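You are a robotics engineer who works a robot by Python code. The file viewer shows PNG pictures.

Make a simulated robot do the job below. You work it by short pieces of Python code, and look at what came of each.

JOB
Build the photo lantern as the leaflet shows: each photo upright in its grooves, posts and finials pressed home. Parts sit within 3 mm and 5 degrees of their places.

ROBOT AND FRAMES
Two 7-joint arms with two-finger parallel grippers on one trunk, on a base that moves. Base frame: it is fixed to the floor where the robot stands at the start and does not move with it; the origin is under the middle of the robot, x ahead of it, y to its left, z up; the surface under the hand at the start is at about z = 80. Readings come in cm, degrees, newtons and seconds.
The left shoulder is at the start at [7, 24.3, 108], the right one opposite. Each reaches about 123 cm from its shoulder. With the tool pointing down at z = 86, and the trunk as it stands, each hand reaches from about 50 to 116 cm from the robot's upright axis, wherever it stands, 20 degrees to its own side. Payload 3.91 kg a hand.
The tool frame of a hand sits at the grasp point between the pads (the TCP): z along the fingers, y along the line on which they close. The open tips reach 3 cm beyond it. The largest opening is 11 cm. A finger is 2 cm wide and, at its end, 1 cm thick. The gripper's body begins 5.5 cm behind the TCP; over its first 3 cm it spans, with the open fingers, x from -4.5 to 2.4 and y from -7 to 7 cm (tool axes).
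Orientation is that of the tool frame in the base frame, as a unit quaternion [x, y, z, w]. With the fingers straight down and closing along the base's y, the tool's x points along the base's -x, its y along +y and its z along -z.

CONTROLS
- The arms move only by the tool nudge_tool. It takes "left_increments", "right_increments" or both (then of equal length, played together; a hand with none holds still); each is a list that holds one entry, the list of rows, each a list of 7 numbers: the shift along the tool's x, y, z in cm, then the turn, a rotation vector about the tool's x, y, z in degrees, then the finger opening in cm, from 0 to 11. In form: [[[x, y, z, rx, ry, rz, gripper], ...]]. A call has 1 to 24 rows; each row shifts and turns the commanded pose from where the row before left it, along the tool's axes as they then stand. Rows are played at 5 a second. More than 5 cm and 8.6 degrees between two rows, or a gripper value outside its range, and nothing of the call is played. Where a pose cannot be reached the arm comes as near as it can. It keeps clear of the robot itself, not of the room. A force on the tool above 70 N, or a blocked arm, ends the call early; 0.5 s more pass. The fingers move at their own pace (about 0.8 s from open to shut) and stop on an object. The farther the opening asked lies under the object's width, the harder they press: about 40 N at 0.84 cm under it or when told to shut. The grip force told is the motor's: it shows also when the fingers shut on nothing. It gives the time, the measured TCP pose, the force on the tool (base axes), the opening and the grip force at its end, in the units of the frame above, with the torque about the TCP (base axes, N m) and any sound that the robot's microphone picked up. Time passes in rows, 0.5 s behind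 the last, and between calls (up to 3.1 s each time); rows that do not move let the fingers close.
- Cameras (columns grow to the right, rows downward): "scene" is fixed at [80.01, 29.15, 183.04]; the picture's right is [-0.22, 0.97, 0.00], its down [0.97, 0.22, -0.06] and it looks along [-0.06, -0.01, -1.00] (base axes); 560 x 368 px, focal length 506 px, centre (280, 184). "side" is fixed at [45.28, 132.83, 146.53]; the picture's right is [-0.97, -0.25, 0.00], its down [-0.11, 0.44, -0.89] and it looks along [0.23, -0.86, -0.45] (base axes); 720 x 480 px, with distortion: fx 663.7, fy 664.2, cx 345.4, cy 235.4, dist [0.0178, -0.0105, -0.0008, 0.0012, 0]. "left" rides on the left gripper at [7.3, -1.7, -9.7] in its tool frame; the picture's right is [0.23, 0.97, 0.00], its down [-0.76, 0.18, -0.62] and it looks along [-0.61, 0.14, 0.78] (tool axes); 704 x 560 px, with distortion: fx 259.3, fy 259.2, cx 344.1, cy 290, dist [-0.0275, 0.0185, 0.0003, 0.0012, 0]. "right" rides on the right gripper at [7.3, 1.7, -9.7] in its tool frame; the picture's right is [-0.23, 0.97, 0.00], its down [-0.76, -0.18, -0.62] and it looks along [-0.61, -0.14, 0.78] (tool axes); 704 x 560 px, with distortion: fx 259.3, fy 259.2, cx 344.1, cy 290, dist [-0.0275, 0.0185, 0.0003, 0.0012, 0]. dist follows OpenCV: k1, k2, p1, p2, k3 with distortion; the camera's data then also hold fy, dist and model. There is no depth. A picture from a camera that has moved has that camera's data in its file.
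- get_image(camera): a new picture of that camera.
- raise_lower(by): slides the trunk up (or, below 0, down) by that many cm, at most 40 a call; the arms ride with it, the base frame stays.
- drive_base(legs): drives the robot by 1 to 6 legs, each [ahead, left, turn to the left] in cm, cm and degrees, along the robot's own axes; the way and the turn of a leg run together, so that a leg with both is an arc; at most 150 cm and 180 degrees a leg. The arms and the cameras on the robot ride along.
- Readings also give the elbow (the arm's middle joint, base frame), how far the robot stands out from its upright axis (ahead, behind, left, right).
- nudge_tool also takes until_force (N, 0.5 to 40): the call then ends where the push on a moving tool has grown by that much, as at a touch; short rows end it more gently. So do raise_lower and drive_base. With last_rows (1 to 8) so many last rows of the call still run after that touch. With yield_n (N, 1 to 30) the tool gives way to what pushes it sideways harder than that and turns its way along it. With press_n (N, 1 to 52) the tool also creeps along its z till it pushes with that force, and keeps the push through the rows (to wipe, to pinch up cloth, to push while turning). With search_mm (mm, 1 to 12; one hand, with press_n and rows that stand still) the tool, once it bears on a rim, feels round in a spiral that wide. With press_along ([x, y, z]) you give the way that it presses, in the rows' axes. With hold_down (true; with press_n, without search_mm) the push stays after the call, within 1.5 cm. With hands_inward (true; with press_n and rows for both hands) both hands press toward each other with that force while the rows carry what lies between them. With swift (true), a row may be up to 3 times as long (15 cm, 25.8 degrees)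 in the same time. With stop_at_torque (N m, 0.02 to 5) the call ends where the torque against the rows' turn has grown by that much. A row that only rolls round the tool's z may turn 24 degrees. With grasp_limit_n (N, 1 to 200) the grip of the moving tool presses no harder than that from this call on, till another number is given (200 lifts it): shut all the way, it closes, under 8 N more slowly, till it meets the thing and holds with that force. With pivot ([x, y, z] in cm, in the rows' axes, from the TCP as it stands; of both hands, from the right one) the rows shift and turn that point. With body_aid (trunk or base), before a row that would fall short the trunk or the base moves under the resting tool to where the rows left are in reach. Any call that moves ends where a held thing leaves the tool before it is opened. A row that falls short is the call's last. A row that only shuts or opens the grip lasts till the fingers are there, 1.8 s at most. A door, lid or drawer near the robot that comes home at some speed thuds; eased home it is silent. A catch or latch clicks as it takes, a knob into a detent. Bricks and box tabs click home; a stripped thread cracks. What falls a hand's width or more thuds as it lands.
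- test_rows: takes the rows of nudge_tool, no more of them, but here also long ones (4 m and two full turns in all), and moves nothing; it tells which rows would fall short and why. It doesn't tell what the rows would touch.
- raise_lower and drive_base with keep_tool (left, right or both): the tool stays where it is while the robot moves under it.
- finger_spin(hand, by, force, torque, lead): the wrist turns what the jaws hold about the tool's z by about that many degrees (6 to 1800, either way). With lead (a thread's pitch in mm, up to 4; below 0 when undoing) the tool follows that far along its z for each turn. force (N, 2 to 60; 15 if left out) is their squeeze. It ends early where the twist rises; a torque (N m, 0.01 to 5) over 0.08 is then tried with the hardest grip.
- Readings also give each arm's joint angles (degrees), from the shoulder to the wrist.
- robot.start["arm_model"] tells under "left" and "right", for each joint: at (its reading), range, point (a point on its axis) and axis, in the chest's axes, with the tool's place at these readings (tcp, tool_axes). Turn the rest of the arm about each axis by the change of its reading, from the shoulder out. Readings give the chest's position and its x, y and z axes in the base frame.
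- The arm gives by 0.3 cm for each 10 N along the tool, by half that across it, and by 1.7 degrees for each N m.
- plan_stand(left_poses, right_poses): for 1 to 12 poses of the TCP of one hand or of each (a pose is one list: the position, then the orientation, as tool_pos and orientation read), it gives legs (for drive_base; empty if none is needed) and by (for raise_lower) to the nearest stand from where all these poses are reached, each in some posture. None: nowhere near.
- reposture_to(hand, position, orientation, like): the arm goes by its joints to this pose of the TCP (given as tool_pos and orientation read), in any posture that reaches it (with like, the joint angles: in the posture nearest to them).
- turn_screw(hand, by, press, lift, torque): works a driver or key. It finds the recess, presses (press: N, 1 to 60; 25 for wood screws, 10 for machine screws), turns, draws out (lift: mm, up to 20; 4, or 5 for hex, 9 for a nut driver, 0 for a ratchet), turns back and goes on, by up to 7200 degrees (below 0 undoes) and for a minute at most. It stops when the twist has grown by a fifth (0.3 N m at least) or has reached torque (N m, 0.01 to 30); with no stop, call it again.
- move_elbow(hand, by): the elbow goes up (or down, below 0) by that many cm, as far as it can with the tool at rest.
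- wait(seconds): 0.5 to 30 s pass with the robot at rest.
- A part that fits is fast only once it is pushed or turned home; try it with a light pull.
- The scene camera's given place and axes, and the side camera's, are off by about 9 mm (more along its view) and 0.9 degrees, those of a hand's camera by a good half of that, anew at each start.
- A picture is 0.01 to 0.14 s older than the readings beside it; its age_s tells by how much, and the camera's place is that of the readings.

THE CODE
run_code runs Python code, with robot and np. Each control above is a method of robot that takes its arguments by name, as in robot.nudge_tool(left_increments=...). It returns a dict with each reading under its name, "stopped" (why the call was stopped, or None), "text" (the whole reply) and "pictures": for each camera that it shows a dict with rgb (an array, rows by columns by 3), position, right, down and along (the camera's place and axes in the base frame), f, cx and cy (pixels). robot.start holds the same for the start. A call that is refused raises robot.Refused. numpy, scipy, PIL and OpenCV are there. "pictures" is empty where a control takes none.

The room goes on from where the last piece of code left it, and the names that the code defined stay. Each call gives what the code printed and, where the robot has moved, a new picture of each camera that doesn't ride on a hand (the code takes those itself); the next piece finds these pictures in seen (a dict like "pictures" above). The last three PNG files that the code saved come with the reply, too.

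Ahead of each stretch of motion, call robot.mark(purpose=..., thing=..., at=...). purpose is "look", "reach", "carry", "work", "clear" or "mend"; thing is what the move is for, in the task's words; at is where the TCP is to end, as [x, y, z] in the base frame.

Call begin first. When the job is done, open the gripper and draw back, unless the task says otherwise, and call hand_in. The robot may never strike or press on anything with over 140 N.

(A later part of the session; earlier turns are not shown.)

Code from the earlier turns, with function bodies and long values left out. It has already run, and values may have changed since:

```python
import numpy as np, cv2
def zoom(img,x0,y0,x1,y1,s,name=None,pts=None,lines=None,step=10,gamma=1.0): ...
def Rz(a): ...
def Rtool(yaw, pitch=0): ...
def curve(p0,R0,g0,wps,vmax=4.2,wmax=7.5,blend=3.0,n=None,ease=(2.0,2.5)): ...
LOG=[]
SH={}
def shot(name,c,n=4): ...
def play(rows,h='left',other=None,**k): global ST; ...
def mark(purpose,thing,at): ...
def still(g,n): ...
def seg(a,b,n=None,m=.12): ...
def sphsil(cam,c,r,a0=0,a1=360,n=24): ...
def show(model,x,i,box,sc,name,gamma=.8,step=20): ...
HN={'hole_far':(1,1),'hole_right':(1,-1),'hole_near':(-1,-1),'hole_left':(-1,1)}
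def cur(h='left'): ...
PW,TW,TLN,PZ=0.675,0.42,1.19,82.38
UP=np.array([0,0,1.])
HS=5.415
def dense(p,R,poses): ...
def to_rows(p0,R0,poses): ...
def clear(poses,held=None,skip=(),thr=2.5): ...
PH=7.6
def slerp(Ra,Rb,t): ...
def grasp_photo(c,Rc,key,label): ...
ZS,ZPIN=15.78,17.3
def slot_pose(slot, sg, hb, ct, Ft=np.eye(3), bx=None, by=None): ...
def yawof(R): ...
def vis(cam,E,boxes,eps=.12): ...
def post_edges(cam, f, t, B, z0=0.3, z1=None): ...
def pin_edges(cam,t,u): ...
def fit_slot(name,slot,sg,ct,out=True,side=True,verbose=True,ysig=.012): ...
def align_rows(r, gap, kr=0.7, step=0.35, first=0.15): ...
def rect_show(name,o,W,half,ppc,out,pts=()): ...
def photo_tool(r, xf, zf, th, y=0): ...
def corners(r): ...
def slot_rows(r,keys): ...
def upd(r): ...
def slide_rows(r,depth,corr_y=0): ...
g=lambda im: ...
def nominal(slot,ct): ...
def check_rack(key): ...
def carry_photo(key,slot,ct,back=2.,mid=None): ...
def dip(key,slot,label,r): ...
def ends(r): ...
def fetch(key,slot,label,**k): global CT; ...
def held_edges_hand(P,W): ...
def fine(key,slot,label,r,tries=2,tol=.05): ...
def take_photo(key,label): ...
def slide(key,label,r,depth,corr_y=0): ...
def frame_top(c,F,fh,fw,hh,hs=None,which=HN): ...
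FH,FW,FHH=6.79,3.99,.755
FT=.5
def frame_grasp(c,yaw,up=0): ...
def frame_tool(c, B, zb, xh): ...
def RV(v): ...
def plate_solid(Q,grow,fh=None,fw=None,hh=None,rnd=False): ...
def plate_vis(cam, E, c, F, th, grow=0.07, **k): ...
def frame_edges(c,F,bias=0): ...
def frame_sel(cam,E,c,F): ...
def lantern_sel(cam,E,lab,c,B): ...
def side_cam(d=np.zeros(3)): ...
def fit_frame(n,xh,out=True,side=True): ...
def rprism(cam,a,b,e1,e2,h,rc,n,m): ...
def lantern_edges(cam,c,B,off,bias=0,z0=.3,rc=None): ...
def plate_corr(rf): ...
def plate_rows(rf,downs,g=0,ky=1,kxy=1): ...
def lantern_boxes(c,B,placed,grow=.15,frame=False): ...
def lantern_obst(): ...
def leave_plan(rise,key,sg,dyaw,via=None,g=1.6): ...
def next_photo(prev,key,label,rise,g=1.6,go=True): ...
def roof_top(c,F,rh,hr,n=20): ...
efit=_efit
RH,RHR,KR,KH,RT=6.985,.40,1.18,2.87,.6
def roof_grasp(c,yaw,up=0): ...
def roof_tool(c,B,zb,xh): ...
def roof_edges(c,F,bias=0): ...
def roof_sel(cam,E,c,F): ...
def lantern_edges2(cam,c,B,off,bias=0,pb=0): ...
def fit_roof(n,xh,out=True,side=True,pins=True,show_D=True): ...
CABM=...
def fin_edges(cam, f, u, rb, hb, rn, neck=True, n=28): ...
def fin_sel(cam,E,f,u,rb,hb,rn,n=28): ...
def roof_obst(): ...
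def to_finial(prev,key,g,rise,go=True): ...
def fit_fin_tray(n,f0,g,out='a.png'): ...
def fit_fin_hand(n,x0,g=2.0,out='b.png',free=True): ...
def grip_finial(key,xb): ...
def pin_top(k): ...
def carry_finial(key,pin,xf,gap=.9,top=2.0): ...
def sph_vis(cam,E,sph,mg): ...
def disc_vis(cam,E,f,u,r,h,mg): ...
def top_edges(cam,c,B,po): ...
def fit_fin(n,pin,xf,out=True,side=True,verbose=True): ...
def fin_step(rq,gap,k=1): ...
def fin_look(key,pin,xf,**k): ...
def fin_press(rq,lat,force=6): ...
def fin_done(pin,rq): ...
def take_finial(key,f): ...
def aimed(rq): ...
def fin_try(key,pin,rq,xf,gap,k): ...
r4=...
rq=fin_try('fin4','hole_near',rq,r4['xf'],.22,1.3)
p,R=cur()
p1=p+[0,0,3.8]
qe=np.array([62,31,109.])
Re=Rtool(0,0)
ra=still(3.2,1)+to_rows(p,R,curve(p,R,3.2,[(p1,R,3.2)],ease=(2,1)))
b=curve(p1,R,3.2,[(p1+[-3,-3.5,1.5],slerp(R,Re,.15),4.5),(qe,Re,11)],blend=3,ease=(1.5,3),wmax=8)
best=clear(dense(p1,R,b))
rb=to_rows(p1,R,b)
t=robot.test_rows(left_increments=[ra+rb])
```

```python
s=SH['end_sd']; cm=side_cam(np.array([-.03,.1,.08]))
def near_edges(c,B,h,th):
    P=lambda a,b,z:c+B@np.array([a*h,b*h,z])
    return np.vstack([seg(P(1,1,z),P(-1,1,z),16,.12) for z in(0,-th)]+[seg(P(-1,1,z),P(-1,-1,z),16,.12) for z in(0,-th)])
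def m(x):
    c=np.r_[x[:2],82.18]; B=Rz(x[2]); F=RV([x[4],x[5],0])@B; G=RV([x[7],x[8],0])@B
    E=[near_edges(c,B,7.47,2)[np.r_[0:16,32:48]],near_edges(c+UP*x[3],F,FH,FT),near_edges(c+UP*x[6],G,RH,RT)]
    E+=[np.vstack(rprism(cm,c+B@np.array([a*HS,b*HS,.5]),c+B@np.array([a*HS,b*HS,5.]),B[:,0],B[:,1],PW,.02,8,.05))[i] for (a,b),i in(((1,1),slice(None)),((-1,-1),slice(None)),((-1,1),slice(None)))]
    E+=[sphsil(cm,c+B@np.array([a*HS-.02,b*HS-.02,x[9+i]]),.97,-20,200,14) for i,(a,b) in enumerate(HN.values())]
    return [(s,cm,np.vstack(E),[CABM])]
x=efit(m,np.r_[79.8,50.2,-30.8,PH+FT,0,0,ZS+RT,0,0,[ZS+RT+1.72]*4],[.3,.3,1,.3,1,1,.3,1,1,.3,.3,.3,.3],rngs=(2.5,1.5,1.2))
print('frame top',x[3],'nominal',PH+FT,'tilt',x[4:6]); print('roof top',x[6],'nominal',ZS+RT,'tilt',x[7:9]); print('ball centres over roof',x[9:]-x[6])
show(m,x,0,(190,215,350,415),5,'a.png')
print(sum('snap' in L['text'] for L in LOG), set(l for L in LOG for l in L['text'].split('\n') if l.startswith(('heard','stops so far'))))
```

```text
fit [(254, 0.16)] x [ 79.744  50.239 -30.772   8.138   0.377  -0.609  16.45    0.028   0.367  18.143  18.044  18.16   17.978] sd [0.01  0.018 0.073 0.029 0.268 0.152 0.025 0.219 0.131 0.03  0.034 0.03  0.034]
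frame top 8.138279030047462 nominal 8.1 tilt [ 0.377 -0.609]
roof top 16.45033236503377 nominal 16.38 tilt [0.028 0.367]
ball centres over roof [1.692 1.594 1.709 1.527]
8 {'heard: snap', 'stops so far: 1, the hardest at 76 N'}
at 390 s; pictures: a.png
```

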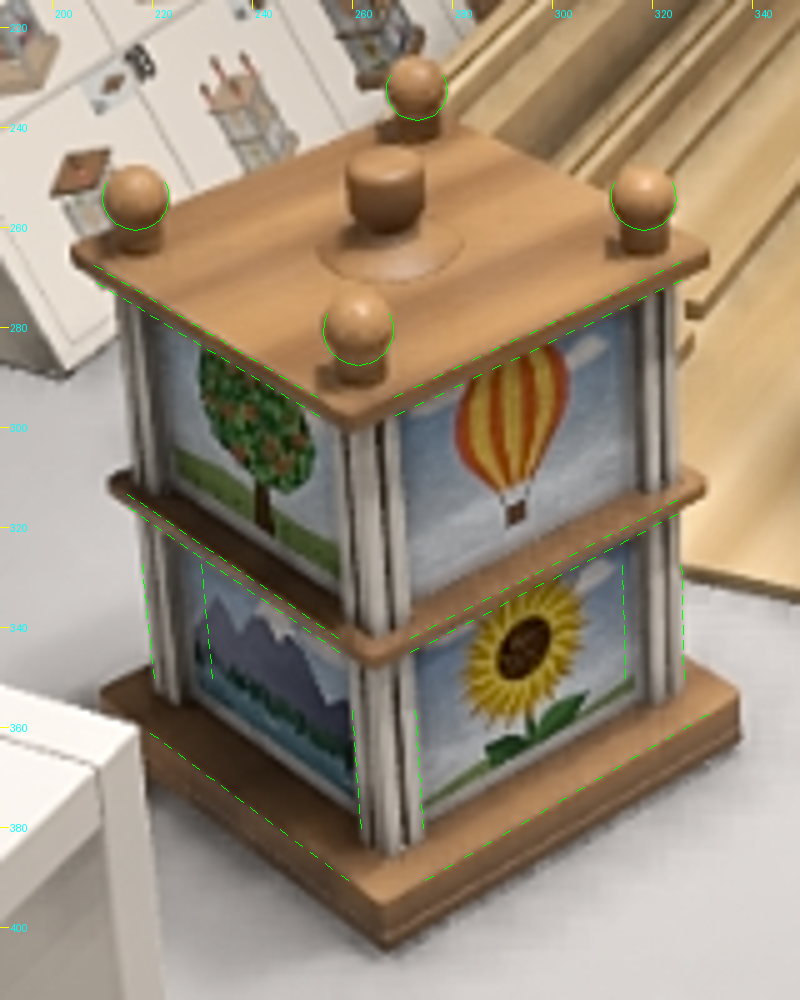

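Request:
hand_in()

```text
Handed in.
```

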